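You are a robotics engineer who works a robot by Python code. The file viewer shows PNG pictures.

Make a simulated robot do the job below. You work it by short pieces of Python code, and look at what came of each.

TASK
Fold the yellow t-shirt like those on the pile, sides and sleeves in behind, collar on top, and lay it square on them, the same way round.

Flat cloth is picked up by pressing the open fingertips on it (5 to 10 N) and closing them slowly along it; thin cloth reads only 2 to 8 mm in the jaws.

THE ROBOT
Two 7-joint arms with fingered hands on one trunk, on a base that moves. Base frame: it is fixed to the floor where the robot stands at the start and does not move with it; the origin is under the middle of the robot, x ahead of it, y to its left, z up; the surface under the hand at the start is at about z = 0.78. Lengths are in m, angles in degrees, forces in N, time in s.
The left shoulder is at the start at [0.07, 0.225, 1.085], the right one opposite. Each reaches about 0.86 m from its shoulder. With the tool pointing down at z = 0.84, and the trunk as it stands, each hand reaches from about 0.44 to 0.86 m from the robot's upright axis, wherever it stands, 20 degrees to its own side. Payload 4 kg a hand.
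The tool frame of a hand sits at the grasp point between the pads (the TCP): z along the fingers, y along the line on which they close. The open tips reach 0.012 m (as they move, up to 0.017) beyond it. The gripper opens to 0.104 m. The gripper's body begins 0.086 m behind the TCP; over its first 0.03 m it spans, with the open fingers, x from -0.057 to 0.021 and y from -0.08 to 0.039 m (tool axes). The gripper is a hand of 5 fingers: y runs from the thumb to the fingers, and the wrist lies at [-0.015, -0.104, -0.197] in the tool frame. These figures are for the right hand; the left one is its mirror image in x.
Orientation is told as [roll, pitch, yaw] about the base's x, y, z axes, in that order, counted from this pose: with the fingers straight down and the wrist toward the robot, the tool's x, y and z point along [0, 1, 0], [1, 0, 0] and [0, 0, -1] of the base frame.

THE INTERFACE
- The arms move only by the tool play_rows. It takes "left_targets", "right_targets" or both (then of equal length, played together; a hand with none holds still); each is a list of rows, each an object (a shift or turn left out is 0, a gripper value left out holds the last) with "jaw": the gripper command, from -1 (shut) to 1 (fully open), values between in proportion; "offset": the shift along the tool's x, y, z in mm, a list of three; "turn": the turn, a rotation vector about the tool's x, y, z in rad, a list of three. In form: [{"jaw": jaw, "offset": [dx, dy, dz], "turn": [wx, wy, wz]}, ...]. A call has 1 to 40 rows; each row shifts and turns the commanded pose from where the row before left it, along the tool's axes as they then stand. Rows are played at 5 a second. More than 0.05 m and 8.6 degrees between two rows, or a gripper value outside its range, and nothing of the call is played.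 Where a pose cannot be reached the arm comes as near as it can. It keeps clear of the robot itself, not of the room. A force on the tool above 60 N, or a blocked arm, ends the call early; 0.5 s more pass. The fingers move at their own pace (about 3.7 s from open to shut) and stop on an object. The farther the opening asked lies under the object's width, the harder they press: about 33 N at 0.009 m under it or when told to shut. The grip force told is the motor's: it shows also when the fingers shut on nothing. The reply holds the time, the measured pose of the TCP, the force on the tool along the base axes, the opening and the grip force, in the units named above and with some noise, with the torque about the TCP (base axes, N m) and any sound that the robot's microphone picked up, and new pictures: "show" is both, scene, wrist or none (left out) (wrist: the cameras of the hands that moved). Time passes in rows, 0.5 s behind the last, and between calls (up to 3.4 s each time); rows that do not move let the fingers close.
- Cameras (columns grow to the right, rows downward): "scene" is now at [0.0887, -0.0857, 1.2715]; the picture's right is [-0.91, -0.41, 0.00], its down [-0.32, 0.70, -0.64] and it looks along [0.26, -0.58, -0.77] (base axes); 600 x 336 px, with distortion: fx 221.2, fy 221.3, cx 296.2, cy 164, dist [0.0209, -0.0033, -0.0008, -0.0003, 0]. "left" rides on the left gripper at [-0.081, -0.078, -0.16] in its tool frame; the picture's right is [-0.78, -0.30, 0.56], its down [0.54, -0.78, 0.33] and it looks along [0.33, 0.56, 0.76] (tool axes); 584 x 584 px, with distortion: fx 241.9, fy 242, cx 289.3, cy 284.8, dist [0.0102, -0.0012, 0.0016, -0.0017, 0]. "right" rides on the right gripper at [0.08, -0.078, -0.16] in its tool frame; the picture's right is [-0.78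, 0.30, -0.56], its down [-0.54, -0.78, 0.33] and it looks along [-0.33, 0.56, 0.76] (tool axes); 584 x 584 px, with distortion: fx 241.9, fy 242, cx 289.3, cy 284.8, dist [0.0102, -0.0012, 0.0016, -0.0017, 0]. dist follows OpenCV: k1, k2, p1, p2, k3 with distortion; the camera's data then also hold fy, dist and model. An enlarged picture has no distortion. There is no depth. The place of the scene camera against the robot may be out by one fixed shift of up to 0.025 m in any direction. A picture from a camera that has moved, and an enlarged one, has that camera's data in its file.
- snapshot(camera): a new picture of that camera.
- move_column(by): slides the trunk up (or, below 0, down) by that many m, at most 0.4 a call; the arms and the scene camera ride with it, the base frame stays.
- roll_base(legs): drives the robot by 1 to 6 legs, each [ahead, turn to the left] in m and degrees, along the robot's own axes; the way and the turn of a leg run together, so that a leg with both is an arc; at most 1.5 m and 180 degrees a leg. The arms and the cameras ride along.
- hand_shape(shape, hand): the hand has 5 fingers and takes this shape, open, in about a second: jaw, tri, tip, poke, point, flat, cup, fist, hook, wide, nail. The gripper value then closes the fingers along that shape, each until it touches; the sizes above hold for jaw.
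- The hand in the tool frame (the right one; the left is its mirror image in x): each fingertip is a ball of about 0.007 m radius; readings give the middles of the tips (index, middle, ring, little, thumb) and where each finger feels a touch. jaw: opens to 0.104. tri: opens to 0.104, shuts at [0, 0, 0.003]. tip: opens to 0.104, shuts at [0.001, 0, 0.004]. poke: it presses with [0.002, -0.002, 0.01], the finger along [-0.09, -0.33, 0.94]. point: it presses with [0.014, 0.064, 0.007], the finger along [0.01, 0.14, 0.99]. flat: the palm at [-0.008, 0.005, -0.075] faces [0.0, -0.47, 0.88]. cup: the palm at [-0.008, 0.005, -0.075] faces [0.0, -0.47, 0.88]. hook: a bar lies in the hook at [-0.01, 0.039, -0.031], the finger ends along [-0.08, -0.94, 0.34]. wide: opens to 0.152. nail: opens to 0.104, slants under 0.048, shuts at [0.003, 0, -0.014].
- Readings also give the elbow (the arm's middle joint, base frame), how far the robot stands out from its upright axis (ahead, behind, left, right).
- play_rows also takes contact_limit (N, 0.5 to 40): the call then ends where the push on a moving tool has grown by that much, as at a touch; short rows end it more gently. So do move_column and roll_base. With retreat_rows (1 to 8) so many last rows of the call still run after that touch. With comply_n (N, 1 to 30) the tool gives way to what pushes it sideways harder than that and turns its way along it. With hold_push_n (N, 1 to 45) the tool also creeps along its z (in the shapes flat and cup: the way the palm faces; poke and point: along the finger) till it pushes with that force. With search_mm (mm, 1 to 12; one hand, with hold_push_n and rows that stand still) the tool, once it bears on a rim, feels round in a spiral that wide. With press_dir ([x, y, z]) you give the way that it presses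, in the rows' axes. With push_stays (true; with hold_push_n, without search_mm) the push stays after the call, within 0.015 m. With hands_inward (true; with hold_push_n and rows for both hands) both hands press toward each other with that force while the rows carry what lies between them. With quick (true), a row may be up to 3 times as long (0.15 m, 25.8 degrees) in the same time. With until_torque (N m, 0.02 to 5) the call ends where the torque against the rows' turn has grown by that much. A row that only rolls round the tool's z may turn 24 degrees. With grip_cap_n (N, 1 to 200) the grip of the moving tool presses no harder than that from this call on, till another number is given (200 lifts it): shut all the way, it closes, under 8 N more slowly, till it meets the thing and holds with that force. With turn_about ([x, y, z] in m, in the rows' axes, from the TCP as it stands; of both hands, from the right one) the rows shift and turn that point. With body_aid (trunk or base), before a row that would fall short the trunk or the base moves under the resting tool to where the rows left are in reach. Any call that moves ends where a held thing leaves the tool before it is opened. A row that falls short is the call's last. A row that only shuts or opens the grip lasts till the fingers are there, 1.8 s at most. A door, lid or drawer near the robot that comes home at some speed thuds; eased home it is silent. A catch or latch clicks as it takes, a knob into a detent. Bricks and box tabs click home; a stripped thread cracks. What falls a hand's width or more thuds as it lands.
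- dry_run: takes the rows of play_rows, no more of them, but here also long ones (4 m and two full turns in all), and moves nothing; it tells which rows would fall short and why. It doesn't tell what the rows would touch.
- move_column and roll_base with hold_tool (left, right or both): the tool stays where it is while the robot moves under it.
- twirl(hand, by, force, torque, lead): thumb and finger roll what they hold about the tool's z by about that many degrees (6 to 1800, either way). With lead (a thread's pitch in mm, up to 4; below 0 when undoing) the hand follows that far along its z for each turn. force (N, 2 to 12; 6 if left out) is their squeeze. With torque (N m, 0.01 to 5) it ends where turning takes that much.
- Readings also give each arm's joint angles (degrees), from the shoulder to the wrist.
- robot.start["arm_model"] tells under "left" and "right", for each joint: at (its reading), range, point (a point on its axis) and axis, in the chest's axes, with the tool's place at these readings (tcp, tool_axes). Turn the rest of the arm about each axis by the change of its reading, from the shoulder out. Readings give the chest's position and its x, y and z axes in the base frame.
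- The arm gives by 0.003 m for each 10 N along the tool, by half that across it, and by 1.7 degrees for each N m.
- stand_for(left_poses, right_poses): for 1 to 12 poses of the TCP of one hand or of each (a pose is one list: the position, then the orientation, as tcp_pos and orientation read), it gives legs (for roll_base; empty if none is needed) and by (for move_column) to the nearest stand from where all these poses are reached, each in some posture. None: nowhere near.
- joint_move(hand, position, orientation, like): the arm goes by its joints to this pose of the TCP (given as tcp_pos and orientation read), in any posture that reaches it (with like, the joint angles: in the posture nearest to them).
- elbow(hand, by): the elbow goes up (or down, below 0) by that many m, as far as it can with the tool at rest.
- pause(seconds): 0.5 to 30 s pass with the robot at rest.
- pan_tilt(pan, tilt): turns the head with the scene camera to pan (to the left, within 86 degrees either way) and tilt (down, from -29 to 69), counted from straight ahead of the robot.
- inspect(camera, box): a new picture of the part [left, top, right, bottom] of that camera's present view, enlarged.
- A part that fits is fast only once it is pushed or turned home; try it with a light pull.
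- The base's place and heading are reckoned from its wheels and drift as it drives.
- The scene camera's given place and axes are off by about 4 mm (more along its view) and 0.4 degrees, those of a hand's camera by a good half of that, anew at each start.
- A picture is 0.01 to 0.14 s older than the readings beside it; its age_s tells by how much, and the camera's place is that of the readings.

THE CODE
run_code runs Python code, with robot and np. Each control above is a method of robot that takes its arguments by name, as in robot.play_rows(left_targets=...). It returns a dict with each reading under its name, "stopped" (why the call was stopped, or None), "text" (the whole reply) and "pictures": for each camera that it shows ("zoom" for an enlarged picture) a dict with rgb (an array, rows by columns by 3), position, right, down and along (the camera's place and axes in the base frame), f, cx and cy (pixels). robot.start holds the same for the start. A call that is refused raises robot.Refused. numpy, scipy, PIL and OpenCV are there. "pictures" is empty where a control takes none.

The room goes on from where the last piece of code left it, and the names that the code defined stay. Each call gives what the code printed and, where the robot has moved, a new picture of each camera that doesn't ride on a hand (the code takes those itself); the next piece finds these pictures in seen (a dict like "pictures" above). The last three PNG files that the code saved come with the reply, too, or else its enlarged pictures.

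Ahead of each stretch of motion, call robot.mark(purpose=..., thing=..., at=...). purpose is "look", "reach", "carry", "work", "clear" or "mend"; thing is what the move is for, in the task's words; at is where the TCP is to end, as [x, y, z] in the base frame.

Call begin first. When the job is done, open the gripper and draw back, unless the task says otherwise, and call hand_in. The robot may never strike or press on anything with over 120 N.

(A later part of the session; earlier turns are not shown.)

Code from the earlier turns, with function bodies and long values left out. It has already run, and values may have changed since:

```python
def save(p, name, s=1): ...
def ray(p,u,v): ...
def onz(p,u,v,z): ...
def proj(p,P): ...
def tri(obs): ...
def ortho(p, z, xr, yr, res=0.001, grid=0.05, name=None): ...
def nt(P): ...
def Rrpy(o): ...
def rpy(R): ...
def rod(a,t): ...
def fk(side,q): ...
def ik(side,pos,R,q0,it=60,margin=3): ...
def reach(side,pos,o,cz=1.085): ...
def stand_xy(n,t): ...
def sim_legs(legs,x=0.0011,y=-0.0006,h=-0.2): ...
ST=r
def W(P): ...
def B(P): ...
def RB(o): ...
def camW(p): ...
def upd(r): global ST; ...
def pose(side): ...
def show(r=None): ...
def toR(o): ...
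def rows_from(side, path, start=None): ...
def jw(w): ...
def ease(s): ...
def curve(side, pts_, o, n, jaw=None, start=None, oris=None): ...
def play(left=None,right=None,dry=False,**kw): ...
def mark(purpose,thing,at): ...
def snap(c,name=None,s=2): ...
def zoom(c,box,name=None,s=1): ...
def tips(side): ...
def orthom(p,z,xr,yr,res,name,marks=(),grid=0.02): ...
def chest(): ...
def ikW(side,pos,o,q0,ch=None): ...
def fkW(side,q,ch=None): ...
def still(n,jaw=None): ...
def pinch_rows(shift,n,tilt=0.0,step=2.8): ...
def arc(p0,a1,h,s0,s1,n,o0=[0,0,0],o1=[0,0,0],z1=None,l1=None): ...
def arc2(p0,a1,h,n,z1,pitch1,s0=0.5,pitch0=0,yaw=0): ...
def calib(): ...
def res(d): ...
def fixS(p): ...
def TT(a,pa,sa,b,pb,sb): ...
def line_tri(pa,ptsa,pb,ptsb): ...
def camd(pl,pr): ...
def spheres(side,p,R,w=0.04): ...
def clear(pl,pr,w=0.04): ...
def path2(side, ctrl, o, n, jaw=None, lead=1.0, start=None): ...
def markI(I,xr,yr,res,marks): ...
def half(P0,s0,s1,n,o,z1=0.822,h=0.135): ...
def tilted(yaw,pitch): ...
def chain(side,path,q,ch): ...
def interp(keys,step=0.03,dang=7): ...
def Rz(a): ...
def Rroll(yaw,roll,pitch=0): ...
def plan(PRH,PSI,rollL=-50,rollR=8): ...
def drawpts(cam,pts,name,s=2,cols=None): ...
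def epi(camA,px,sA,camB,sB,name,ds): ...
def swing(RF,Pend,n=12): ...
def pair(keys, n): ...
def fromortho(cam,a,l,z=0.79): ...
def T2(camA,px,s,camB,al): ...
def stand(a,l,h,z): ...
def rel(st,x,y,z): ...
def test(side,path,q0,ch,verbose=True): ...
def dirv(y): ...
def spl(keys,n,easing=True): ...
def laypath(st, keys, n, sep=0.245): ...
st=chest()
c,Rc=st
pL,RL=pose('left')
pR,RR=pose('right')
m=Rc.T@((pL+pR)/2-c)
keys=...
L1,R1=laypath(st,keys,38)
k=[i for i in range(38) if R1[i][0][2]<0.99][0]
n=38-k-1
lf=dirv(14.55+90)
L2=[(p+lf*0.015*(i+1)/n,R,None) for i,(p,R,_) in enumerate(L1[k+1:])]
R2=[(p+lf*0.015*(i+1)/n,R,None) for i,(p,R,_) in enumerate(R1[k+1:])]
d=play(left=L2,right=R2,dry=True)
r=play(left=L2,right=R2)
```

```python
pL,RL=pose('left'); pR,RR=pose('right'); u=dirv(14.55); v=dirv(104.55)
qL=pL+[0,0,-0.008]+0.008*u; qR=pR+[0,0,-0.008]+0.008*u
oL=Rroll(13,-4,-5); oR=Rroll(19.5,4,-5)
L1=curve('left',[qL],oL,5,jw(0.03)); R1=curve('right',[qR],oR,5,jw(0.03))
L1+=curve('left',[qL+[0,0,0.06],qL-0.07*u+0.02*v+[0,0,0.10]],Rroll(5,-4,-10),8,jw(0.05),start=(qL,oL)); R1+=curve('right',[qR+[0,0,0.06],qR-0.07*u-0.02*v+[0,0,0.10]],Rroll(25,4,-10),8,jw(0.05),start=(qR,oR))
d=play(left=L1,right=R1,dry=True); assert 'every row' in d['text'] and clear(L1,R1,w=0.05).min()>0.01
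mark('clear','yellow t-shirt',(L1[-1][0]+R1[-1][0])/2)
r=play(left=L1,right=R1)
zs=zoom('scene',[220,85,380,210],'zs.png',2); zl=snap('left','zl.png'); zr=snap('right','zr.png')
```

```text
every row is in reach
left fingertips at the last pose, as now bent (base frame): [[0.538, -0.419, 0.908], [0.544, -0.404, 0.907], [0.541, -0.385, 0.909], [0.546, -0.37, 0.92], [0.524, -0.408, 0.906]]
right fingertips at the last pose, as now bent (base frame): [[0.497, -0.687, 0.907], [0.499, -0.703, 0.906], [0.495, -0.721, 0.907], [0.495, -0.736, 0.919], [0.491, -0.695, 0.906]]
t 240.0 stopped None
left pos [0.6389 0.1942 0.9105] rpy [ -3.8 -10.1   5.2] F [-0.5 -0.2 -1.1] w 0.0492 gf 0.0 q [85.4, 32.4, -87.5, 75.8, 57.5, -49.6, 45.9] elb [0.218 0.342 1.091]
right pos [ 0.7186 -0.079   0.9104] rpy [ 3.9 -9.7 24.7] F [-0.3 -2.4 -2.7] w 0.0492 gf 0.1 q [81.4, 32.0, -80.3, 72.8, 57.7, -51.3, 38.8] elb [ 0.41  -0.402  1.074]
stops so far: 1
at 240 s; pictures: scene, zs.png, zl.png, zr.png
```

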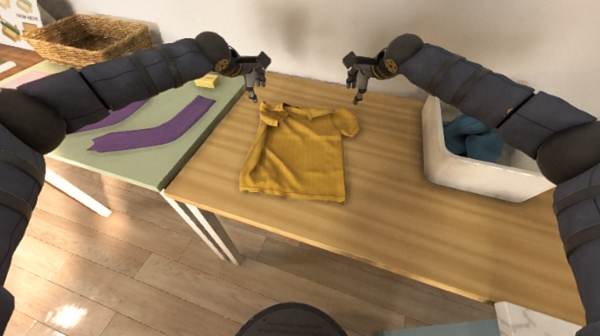

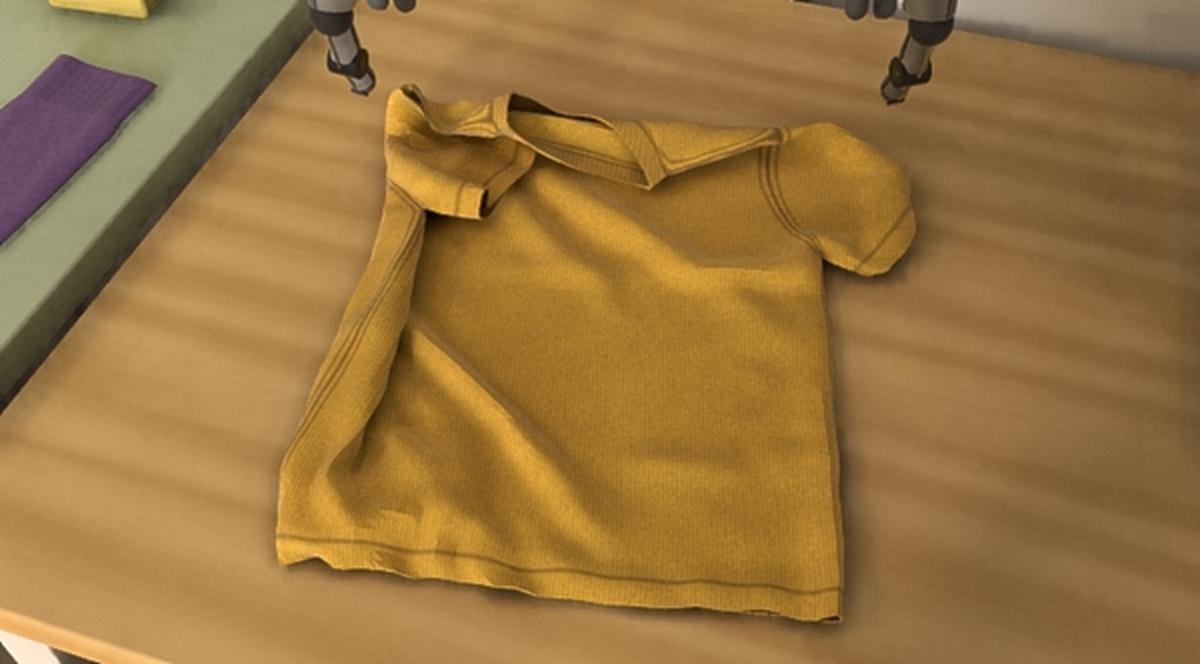

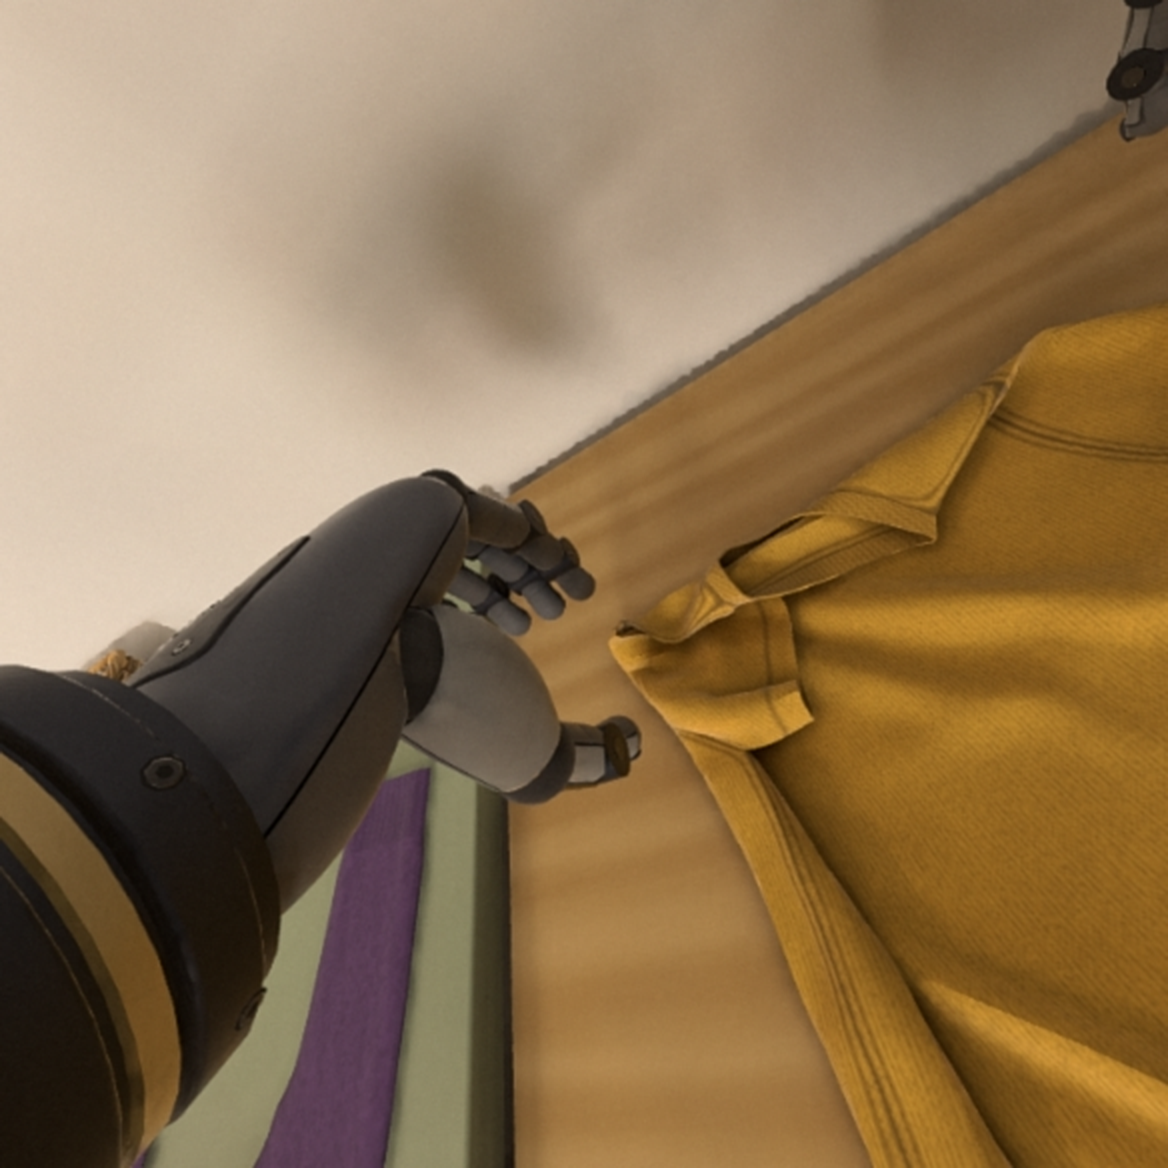

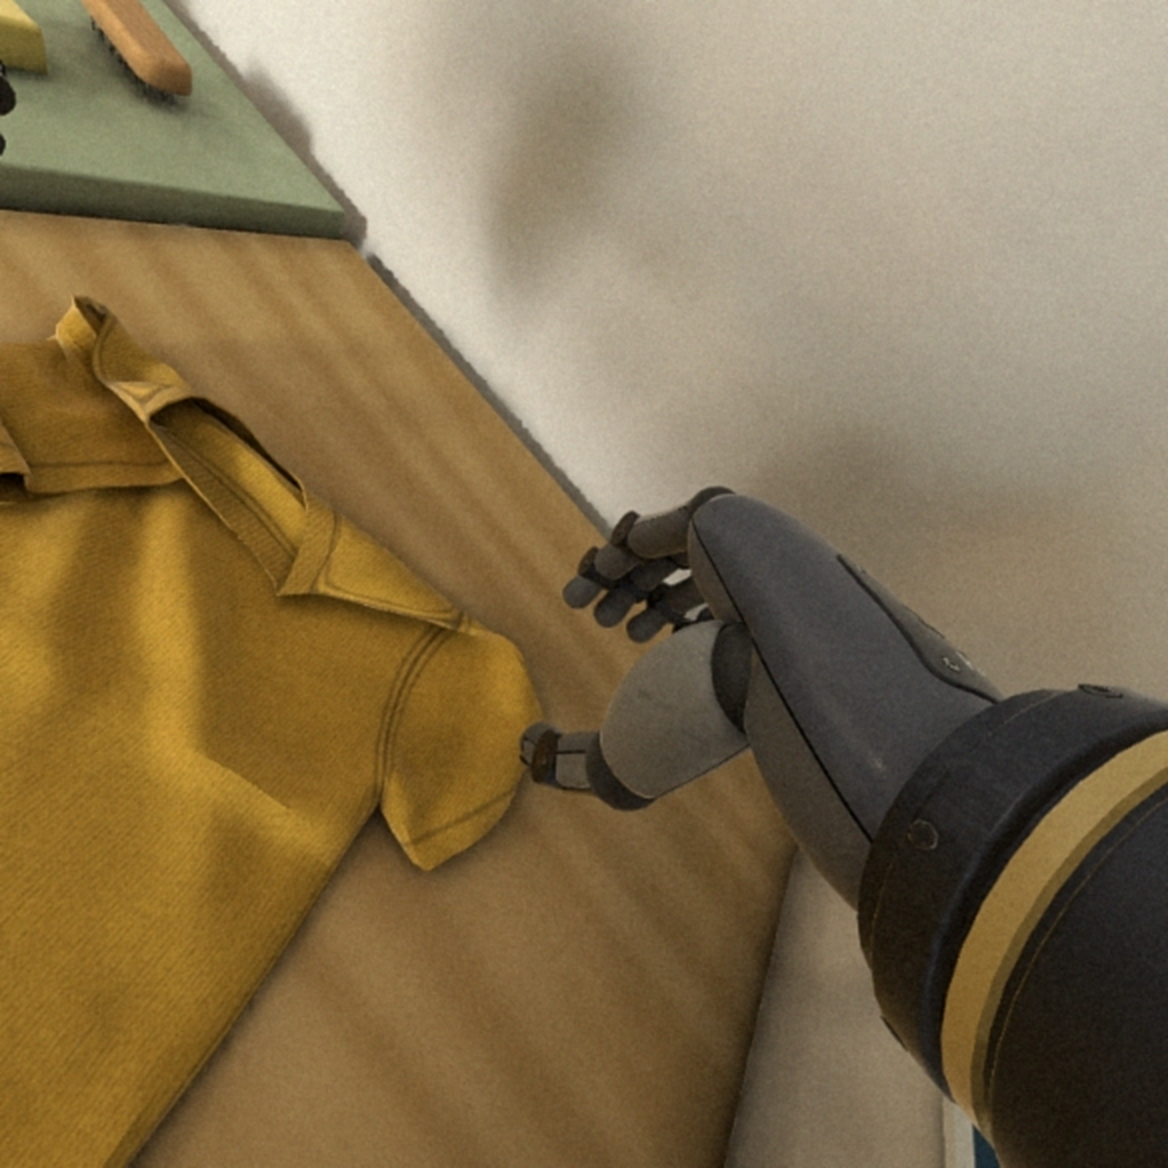

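```python
SO=np.array([c[0],c[1],0.0]); SH=14.55; SR=Rz(SH)
def Sw(p): return SO+SR@np.array(p,float)      # shirt axes -> table axes
def Sinv(p): return SR.T@(np.array(p,float)-SO)
def camS(cam):
    q=dict(cam); q['position']=Sinv(cam['position'])
    for k_ in ('right','down','along'): q[k_]=SR.T@np.array(cam[k_])
    return q
zsf=fixS(zs)
zl=zoom('left',[280,140,584,444],None); zr=zoom('right',[0,130,320,450],None)
ortho(camS(zsf),0.785,(0.36,0.88),(-0.26,0.22),res=0.00045,grid=0.02,name='os.png')
ortho(camS(zl),0.785,(0.62,0.88),(-0.26,0.22),res=0.0004,grid=0.02,name='ol.png')
ortho(camS(zr),0.785,(0.62,0.88),(-0.26,0.22),res=0.0004,grid=0.02,name='or.png')
```

```text
at 240 s; pictures: os.png, ol.png, or.png
```

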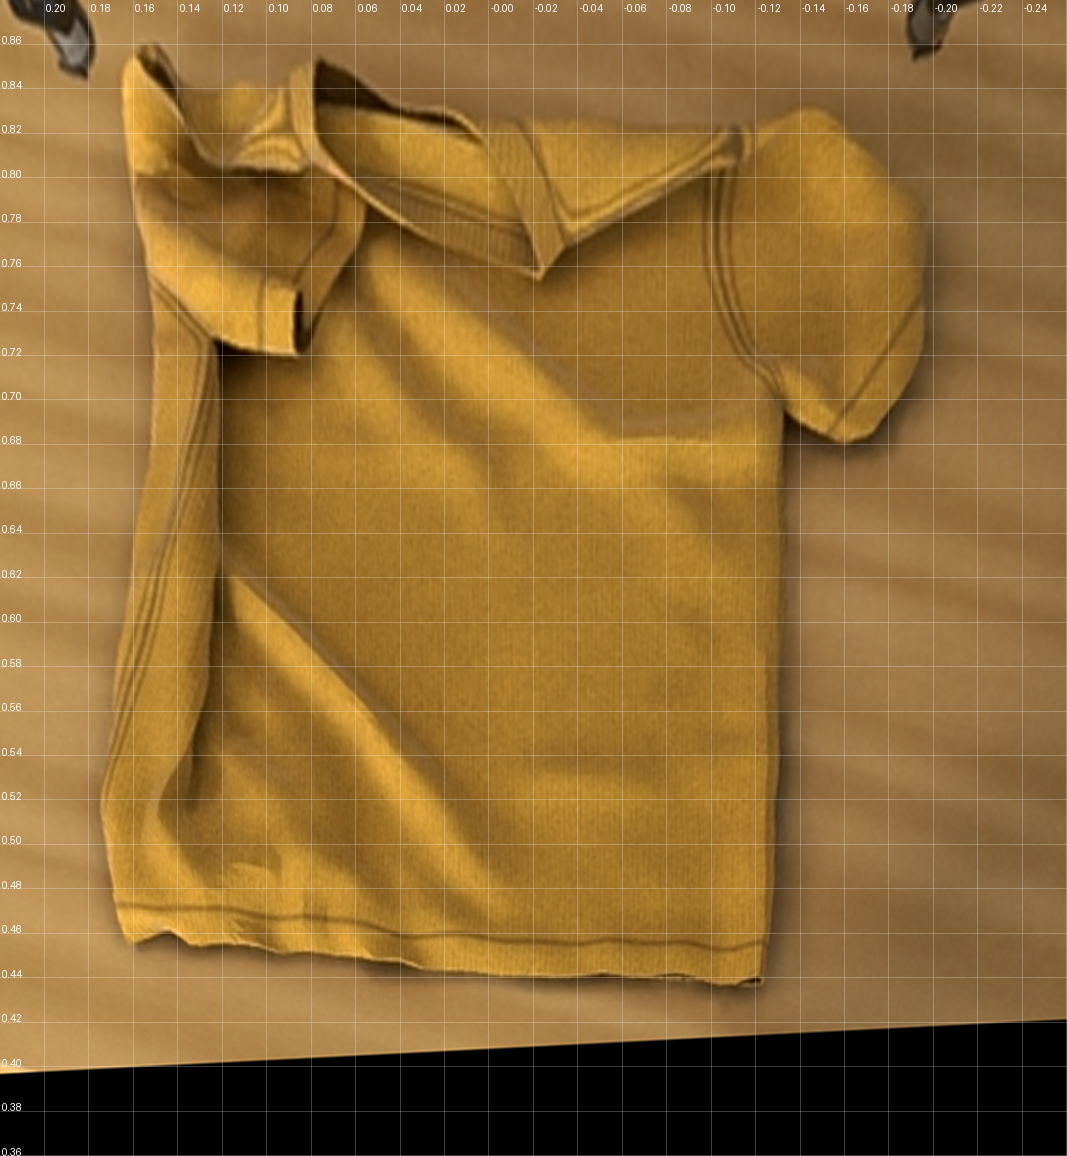

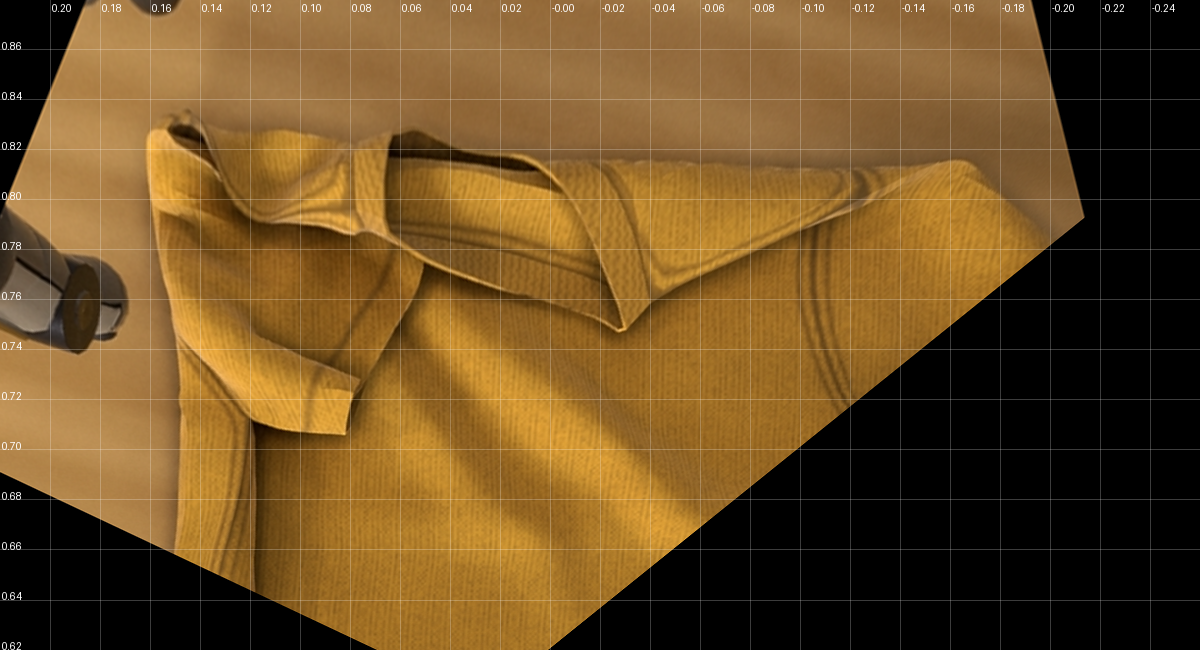

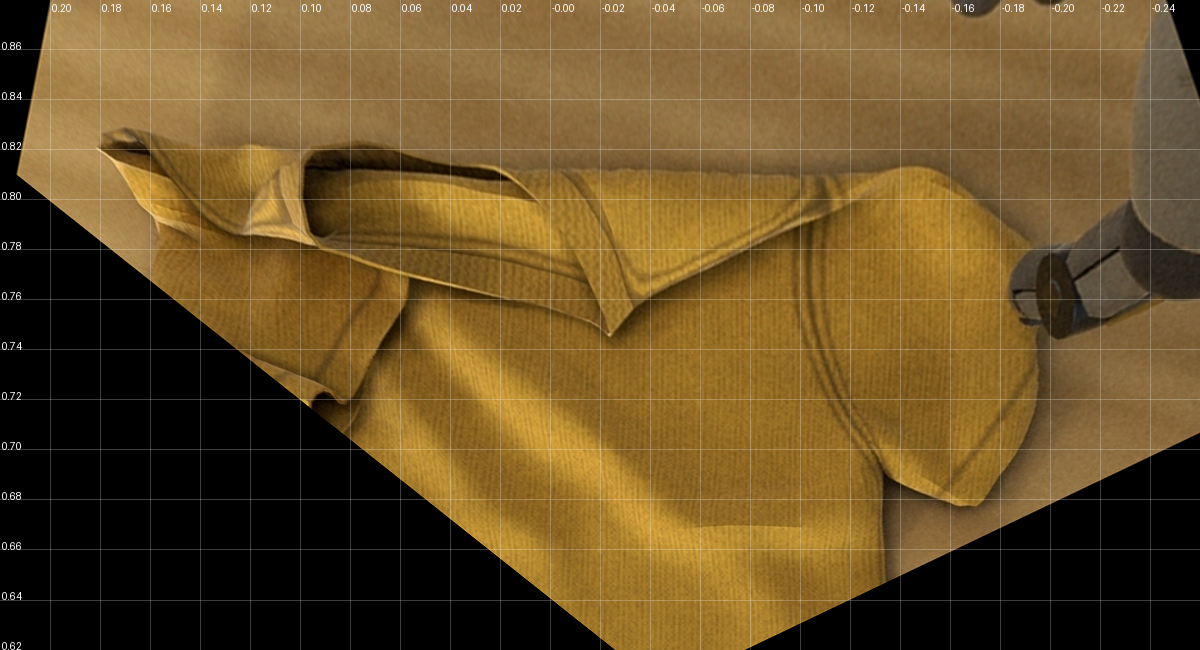

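```python
mark('mend','turn the collar of the yellow t-shirt forward',Sw((0.76,0.02,0.79)))
r=upd(robot.hand_shape(shape='flat',hand='right')); show(r)
print(np.round(ST['right_fingertips'],4))
def T3(camA,xyA,camB,xyB,z=0.785):
    a=camS(camA); b=camS(camB)
    ua=proj(a,np.array([[xyA[0],xyA[1],z]]))[0]; ub=proj(b,np.array([[xyB[0],xyB[1],z]]))[0]
    X,e=tri([(a,ua[0],ua[1]),(b,ub[0],ub[1])]); return np.round(X,4),round(e[0],4)
print('R neck',T3(zl,(0.748,-0.028),zr,(0.746,-0.024)),T3(zsf,(0.755,-0.024),zr,(0.746,-0.024)))
print('L neck',T3(zl,(0.787,0.071),zr,(0.782,0.095)),T3(zsf,(0.803,0.079),zr,(0.782,0.095)))
print('L corner',T3(zl,(0.826,0.161),zr,(0.820,0.181)),T3(zsf,(0.852,0.164),zr,(0.820,0.181)))
print('cuff low',T3(zl,(0.706,0.082),zsf,(0.720,0.087)),'cuff kink',T3(zl,(0.723,0.079),zr,(0.717,0.097)))
print('armpit',T3(zl,(0.712,0.119),zsf,(0.727,0.123)))
print('front collar top',T3(zl,(0.827,0.056),zr,(0.822,0.08)))
```

```text
t 240.9 stopped None
left pos [0.6392 0.1942 0.9106] rpy [ -3.9 -10.    5.2] F [-0.9 -0.  -1. ] w 0.0492 gf 0.0 q [85.4, 32.3, -87.4, 75.7, 57.7, -49.7, 45.8] elb [0.219 0.341 1.092]
right pos [ 0.7188 -0.0785  0.9103] rpy [ 3.9 -9.7 24.7] F [-0.4 -2.6 -2.6] w 0.0959 gf 0.0 q [81.4, 31.9, -80.3, 72.6, 57.8, -51.3, 38.7] elb [ 0.411 -0.401  1.074]
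stops so far: 1
[[ 0.012   0.094  -0.0211]
 [-0.0101  0.1016 -0.0135]
 [-0.0316  0.0936 -0.0195]
 [-0.0535  0.0718 -0.0322]
 [ 0.0449  0.0533 -0.0464]]
R neck (array([ 0.7442, -0.0255,  0.7909]), 0.0008) (array([ 0.7425, -0.0251,  0.7946]), 0.0016)
L neck (array([0.7646, 0.0727, 0.8175]), 0.0014) (array([0.7643, 0.0737, 0.8157]), 0.0003)
L corner (array([0.8011, 0.1526, 0.8141]), 0.0018) (array([0.7984, 0.1497, 0.8205]), 0.004)
cuff low (array([0.6992, 0.0829, 0.8043]), 0.0007) cuff kink (array([0.7103, 0.0795, 0.8106]), 0.0022)
armpit (array([0.7044, 0.1172, 0.8056]), 0.0007)
front collar top (array([0.7999, 0.0595, 0.8174]), 0.0013)
at 241 s; pictures: scene
```

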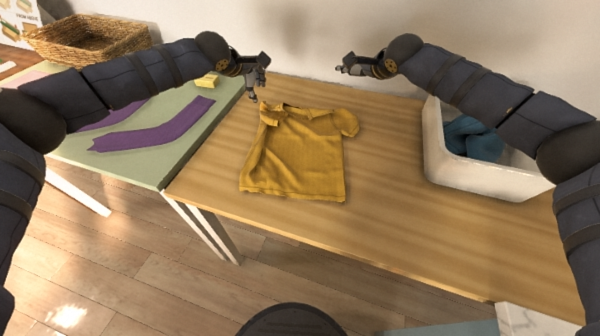

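```python
def RS(yaw,roll=0,pitch=0): return Rroll(SH+yaw,roll,pitch)
def tippath(keys,n,off,easing=True):
    # keys: x,y,z of the finger tip (shirt axes), yaw, roll, pitch
    out=[]
    for v in spl(keys,n,easing):
        R=RS(v[3],v[4],v[5]); out.append((Sw(v[:3])-R@off,R,None))
    return out
offF=np.array([-0.0101,0.1016,-0.0135])
k0=[(0.715,0.032,0.806,2,0,-10),(0.745,0.033,0.7975,2,0,-10),(0.768,0.034,0.798,2,0,-10),(0.785,0.035,0.809,2,0,-8),(0.80,0.035,0.819,2,0,-6),(0.82,0.035,0.820,2,0,-4),(0.84,0.035,0.809,2,0,-4),(0.858,0.035,0.797,2,0,-4),(0.885,0.035,0.795,2,0,-4),(0.895,0.035,0.81,2,0,-4),(0.885,0.035,0.85,2,0,-6)]
S_=tippath(k0,20,offF,easing=False)
R0_=RS(2,0,-10); p0=Sw(k0[0][:3])-R0_@offF
A_=curve('right',[p0+Rz(SH)@np.array([-0.03,-0.02,0.08]),p0+Rz(SH)@np.array([-0.03,0,0.02]),p0],R0_,12)
# left hand gives room meanwhile
pL,RL=pose('left')
oLw=RS(-35,-5,-5); wL=Sw((0.66,0.24,0.92))
LA=curve('left',[wL],oLw,12,jw(0.04))
path=A_+S_; LP=LA+[LA[-1]]*len(S_)
print(clear(LP,path,w=0.05).min())
d=play(left=LP,right=path,dry=True); assert 'every row' in d['text'] and clear(LP,path,w=0.05).min()>0.02
r=play(left=LP,right=path)
zs=zoom('scene',[220,80,380,210],'zs.png',2); zl=snap('left','zl.png'); zr=snap('right','zr.png')
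```

```text
0.063
right hand would fall short: row 26, 27, 28 (row 26: the arm is stretched; short by 0.011 m and 0.0 degrees; the last pose is in reach with the trunk moved by -0.1 m; with body_aid the robot looks for a place from which the rows are in reach)
left fingertips at the last pose, as now bent (base frame): [[0.498, -0.325, 0.919], [0.51, -0.313, 0.918], [0.522, -0.3, 0.92], [0.533, -0.29, 0.931], [0.455, -0.275, 0.914]]
right fingertips at the last pose, as now bent (base frame): [[0.663, -0.512, 0.858], [0.668, -0.535, 0.851], [0.658, -0.556, 0.856], [0.633, -0.574, 0.866], [0.625, -0.474, 0.878]]
Traceback (most recent call last):
  File "code109", line 19, in <module>
    d=play(left=LP,right=path,dry=True); assert 'every row' in d['text'] and clear(LP,path,w=0.05).min()>0.02
                                                ^^^^^^^^^^^^^^^^^^^^^^^^^^^^^^^^^^^^^^^^^^^^^^^^^^^^^^^^^^^^^
AssertionError
at 241 s; pictures: scene
```

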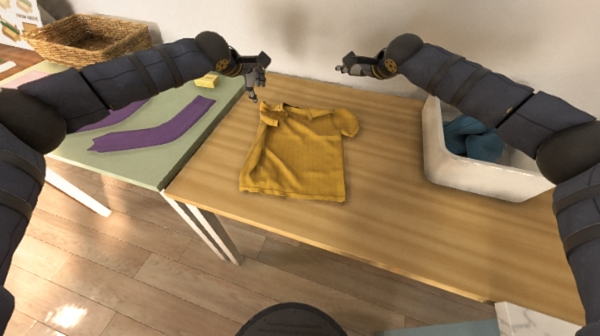

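```python
k0=[(0.715,0.032,0.806,6,0,-10),(0.745,0.033,0.7975,6,0,-10),(0.768,0.034,0.798,6,0,-10),(0.785,0.035,0.809,6,0,-10),(0.80,0.035,0.819,7,0,-10),(0.82,0.035,0.820,7,0,-10),(0.84,0.035,0.809,8,0,-10),(0.858,0.035,0.797,8,0,-11),(0.88,0.035,0.795,8,0,-12),(0.888,0.035,0.81,8,0,-12),(0.88,0.035,0.85,8,0,-12)]
S_=tippath(k0,20,offF,easing=False)
R0_=RS(6,0,-10); p0=Sw(k0[0][:3])-R0_@offF
A_=curve('right',[p0+Rz(SH)@np.array([-0.03,-0.02,0.08]),p0+Rz(SH)@np.array([-0.03,0,0.02]),p0],R0_,12)
path=A_+S_
d=play(left=LP,right=path,dry=True); assert 'every row' in d['text'] and clear(LP,path,w=0.05).min()>0.02
r=play(left=LP,right=path)
zs=zoom('scene',[220,80,380,210],'zs.png',2); zl=snap('left','zl.png'); zr=snap('right','zr.png')
```

```text
right hand would fall short: row 28 (row 28: joint 4 at its end (1 is at the shoulder); short by 0.006 m and 0.0 degrees; another posture of the arm reaches the last pose; with body_aid the robot looks for a place from which the rows are in reach)
left fingertips at the last pose, as now bent (base frame): [[0.498, -0.325, 0.919], [0.51, -0.313, 0.918], [0.522, -0.3, 0.92], [0.533, -0.29, 0.931], [0.455, -0.275, 0.914]]
right fingertips at the last pose, as now bent (base frame): [[0.655, -0.513, 0.857], [0.663, -0.535, 0.851], [0.655, -0.557, 0.855], [0.63, -0.577, 0.862], [0.611, -0.479, 0.873]]
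Traceback (most recent call last):
  File "code110", line 6, in <module>
    d=play(left=LP,right=path,dry=True); assert 'every row' in d['text'] and clear(LP,path,w=0.05).min()>0.02
                                                ^^^^^^^^^^^^^^^^^^^^^^^^^^^^^^^^^^^^^^^^^^^^^^^^^^^^^^^^^^^^^
AssertionError
at 241 s; pictures: scene
```

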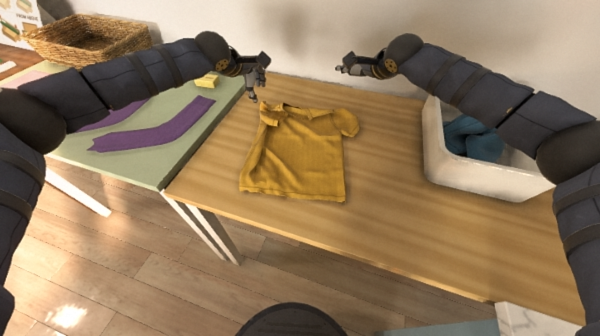

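```python
r=upd(robot.roll_base(legs=[[0.09,0]],hold_tool='both')); show(r); print(chest())
zs=zoom('scene',[200,80,400,260],None)
ortho(camS(fixS(zs)),0.785,(0.36,0.88),(-0.26,0.22),res=0.0006,grid=0.02,name='os.png')
```

```text
t 243.4 stopped None
left pos [0.6388 0.1944 0.9109] rpy [ -3.9 -10.1   5.2] F [ 0.7 -0.6 -0.2] w 0.0492 gf 0.0 q [85.1, 43.3, -88.5, 100.6, 49.0, -57.1, 60.6] elb [0.259 0.406 1.093]
right pos [ 0.7188 -0.0782  0.9105] rpy [ 3.9 -9.7 24.7] F [-0.5  0.3 -1.5] w 0.0959 gf 0.1 q [79.5, 43.5, -80.6, 98.1, 49.8, -58.4, 53.5] elb [ 0.476 -0.442  1.071]
stops so far: 1
(array([ 0.0555, -0.0981,  1.1137]), array([[ 0.968 , -0.2512, -0.0004],
       [ 0.2512,  0.968 , -0.0002],
       [ 0.0003,  0.0001,  1.    ]]))
at 243 s; pictures: scene, os.png
```

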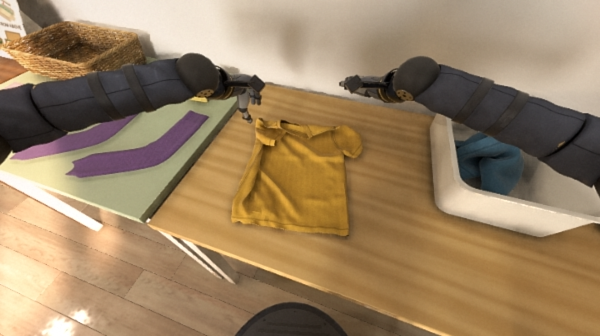

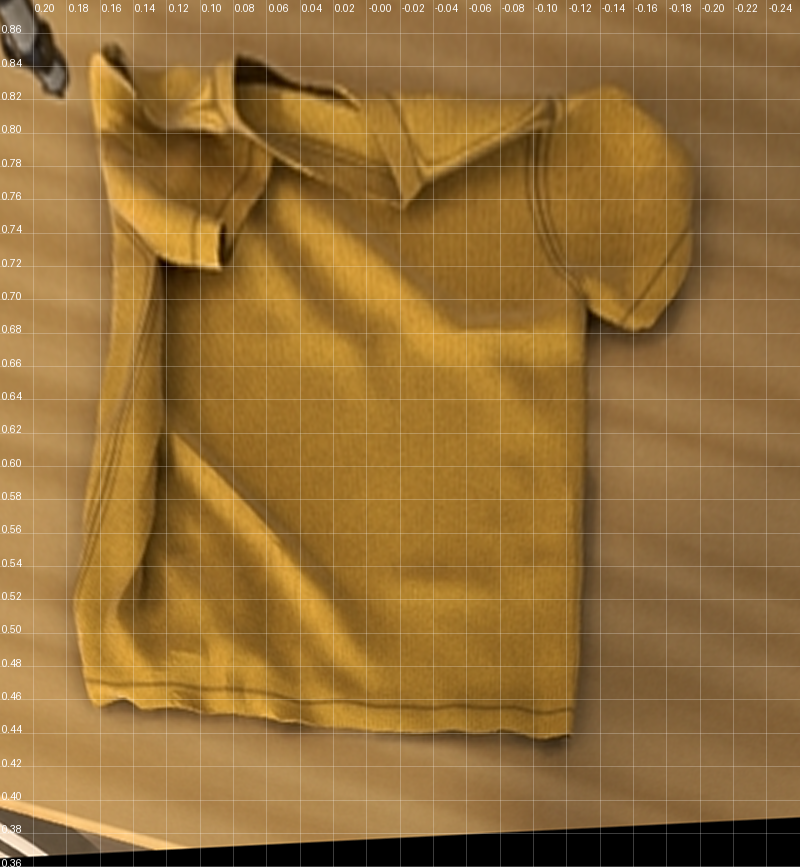

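```python
k0=[(0.715,0.032,0.806,2,0,-10),(0.745,0.033,0.7975,2,0,-10),(0.768,0.034,0.798,2,0,-10),(0.785,0.035,0.809,2,0,-8),(0.80,0.035,0.819,2,0,-6),(0.82,0.035,0.820,2,0,-4),(0.84,0.035,0.809,2,0,-4),(0.858,0.035,0.797,2,0,-4),(0.885,0.035,0.795,2,0,-4),(0.895,0.035,0.81,2,0,-4),(0.885,0.035,0.85,2,0,-6)]
S_=tippath(k0,20,offF,easing=False)
R0_=RS(2,0,-10); p0=Sw(k0[0][:3])-R0_@offF
A_=curve('right',[p0+Rz(SH)@np.array([-0.03,-0.02,0.08]),p0+Rz(SH)@np.array([-0.03,0,0.02]),p0],R0_,12)
LA=curve('left',[wL],oLw,12,jw(0.04))
path=A_+S_; LP=LA+[LA[-1]]*len(S_)
d=play(left=LP,right=path,dry=True); assert 'every row' in d['text'] and clear(LP,path,w=0.05).min()>0.02
r=play(left=LP,right=path)
zs=zoom('scene',[210,90,390,250],'zs.png',2); zl=snap('left','zl.png'); zr=snap('right','zr.png')
```

```text
every row is in reach
left fingertips at the last pose, as now bent (base frame): [[0.498, -0.325, 0.919], [0.51, -0.313, 0.918], [0.522, -0.3, 0.92], [0.534, -0.29, 0.931], [0.456, -0.276, 0.914]]
right fingertips at the last pose, as now bent (base frame): [[0.666, -0.513, 0.861], [0.673, -0.537, 0.856], [0.662, -0.558, 0.86], [0.637, -0.577, 0.87], [0.628, -0.48, 0.878]]
t 250.1 stopped None
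left pos [0.5469 0.277  0.9198] rpy [ -5.2  -5.  -20.5] F [ 0.9 -0.  -1. ] w 0.0373 gf 0.0 q [85.6, 63.8, -86.1, 102.1, 90.7, -48.1, 3.8] elb [0.153 0.456 1.104]
right pos [0.7179 0.1166 0.8261] rpy [-0.  -6.1 16.6] F [-1.1 -0.5 -2.1] w 0.0959 gf 0.1 q [75.4, 4.4, -84.9, 62.6, 36.6, -65.0, 65.8] elb [ 0.491 -0.223  1.033]
stops so far: 1
at 250 s; pictures: scene, zs.png, zl.png, zr.png
```

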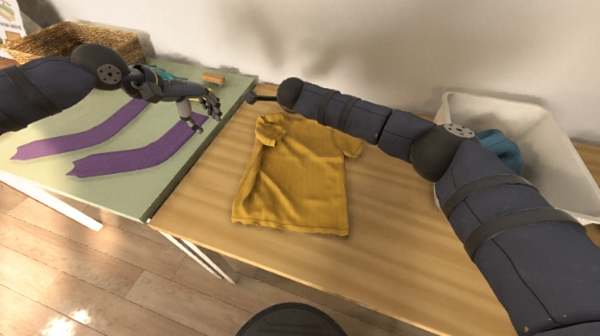

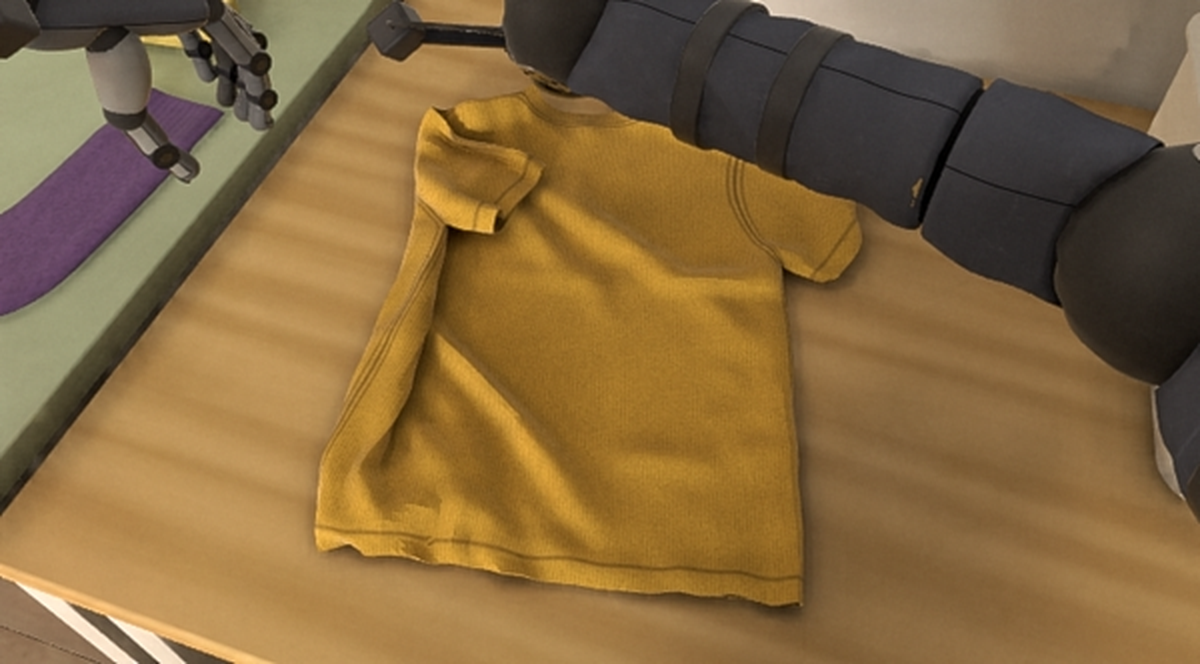

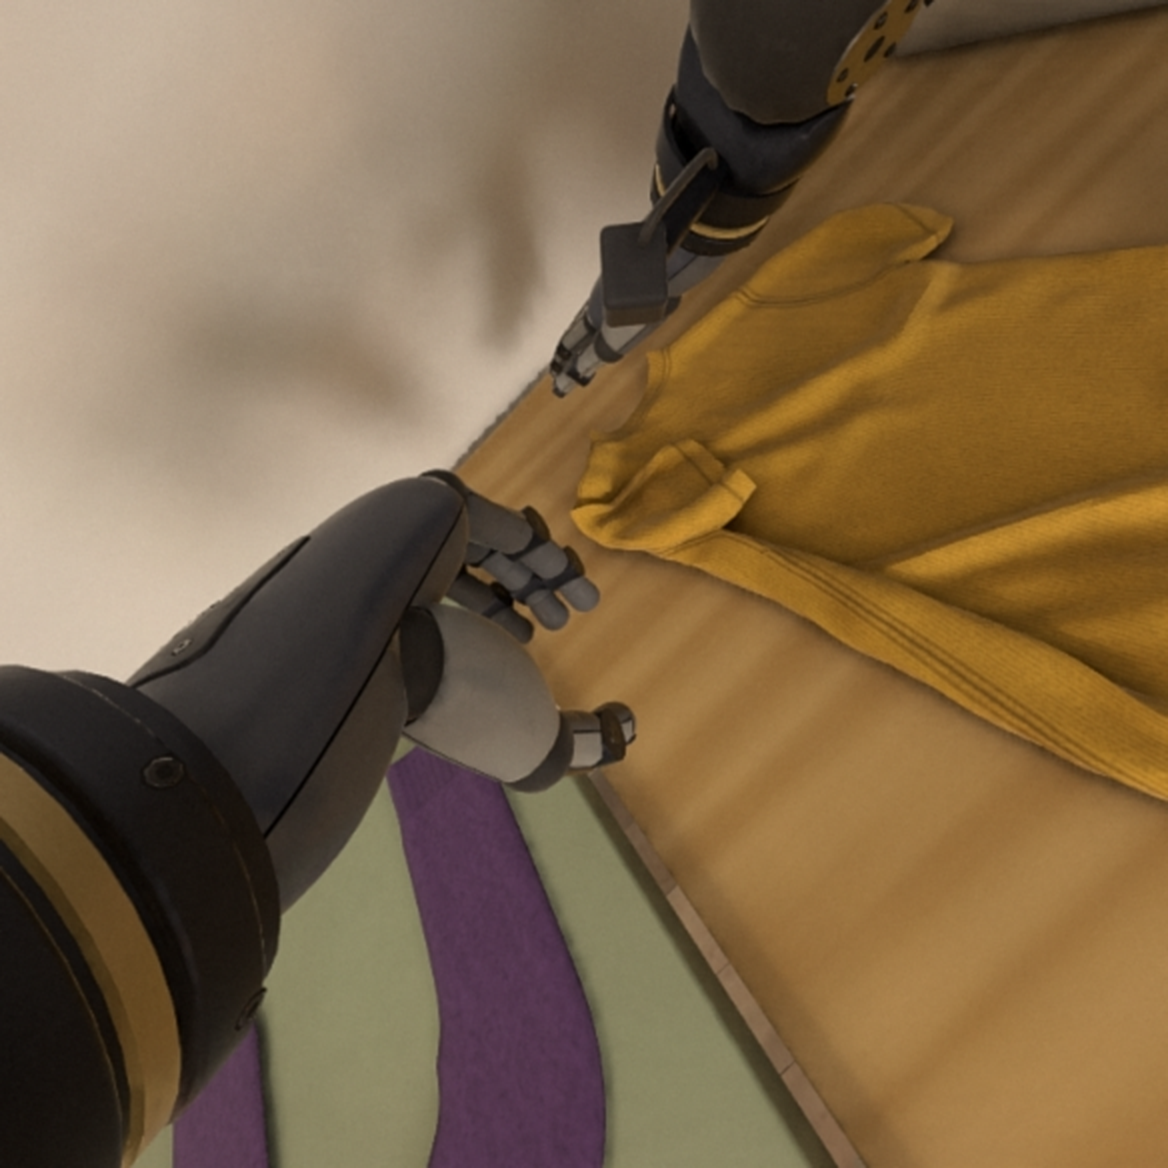

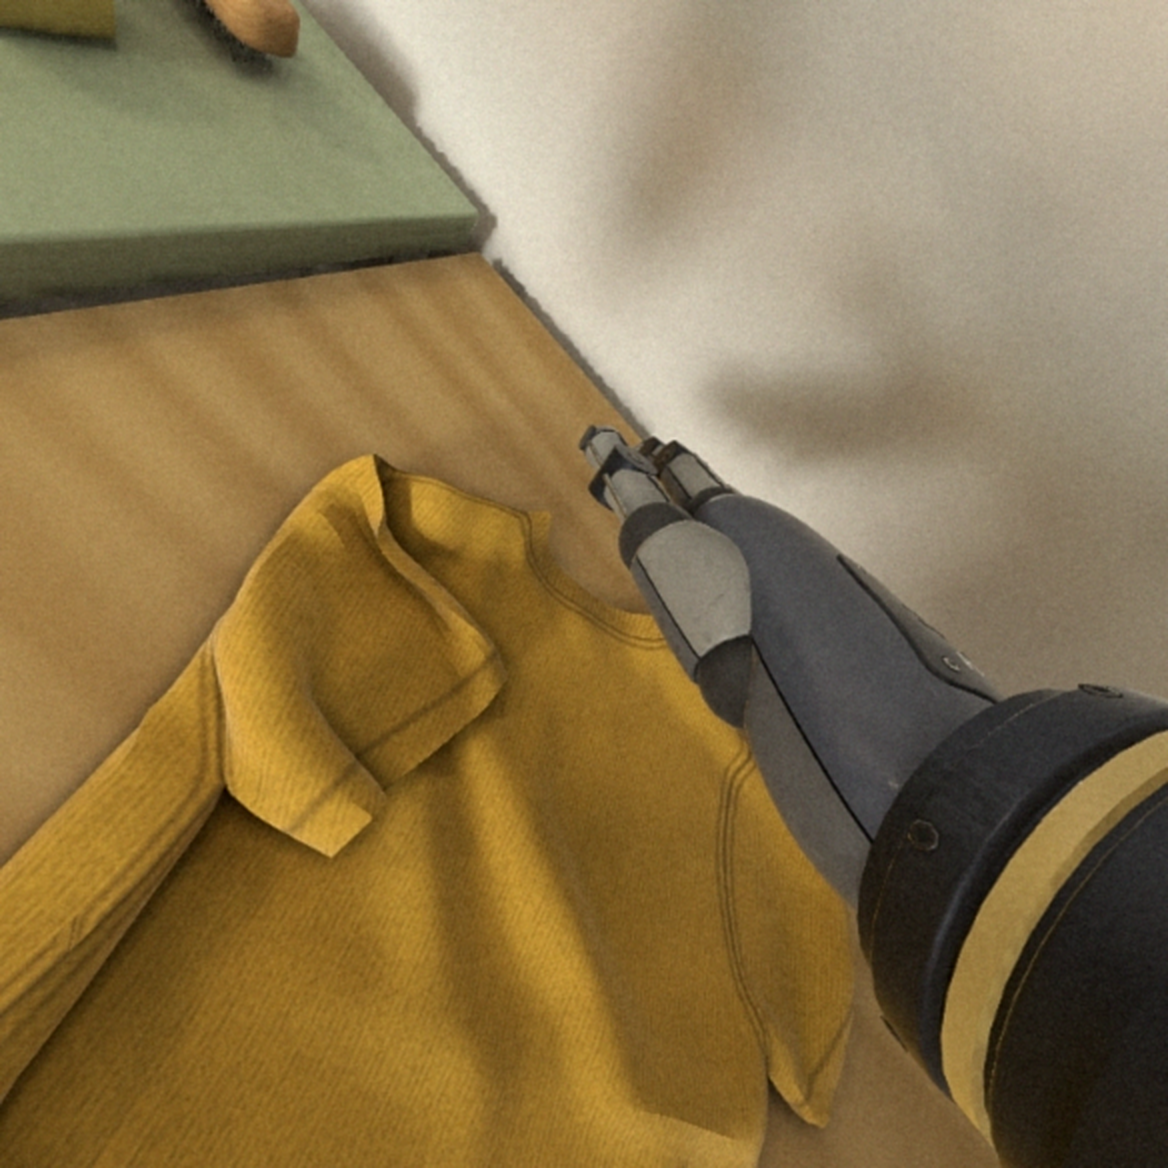

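```python
zl=zoom('left',[270,185,400,315],'zl.png',2); zr=zoom('right',[80,215,300,435],'zr.png',2); zs2=zoom('scene',[245,105,305,155],'zs.png',2)
```

```text
at 250 s; pictures: zl.png, zr.png, zs.png
```

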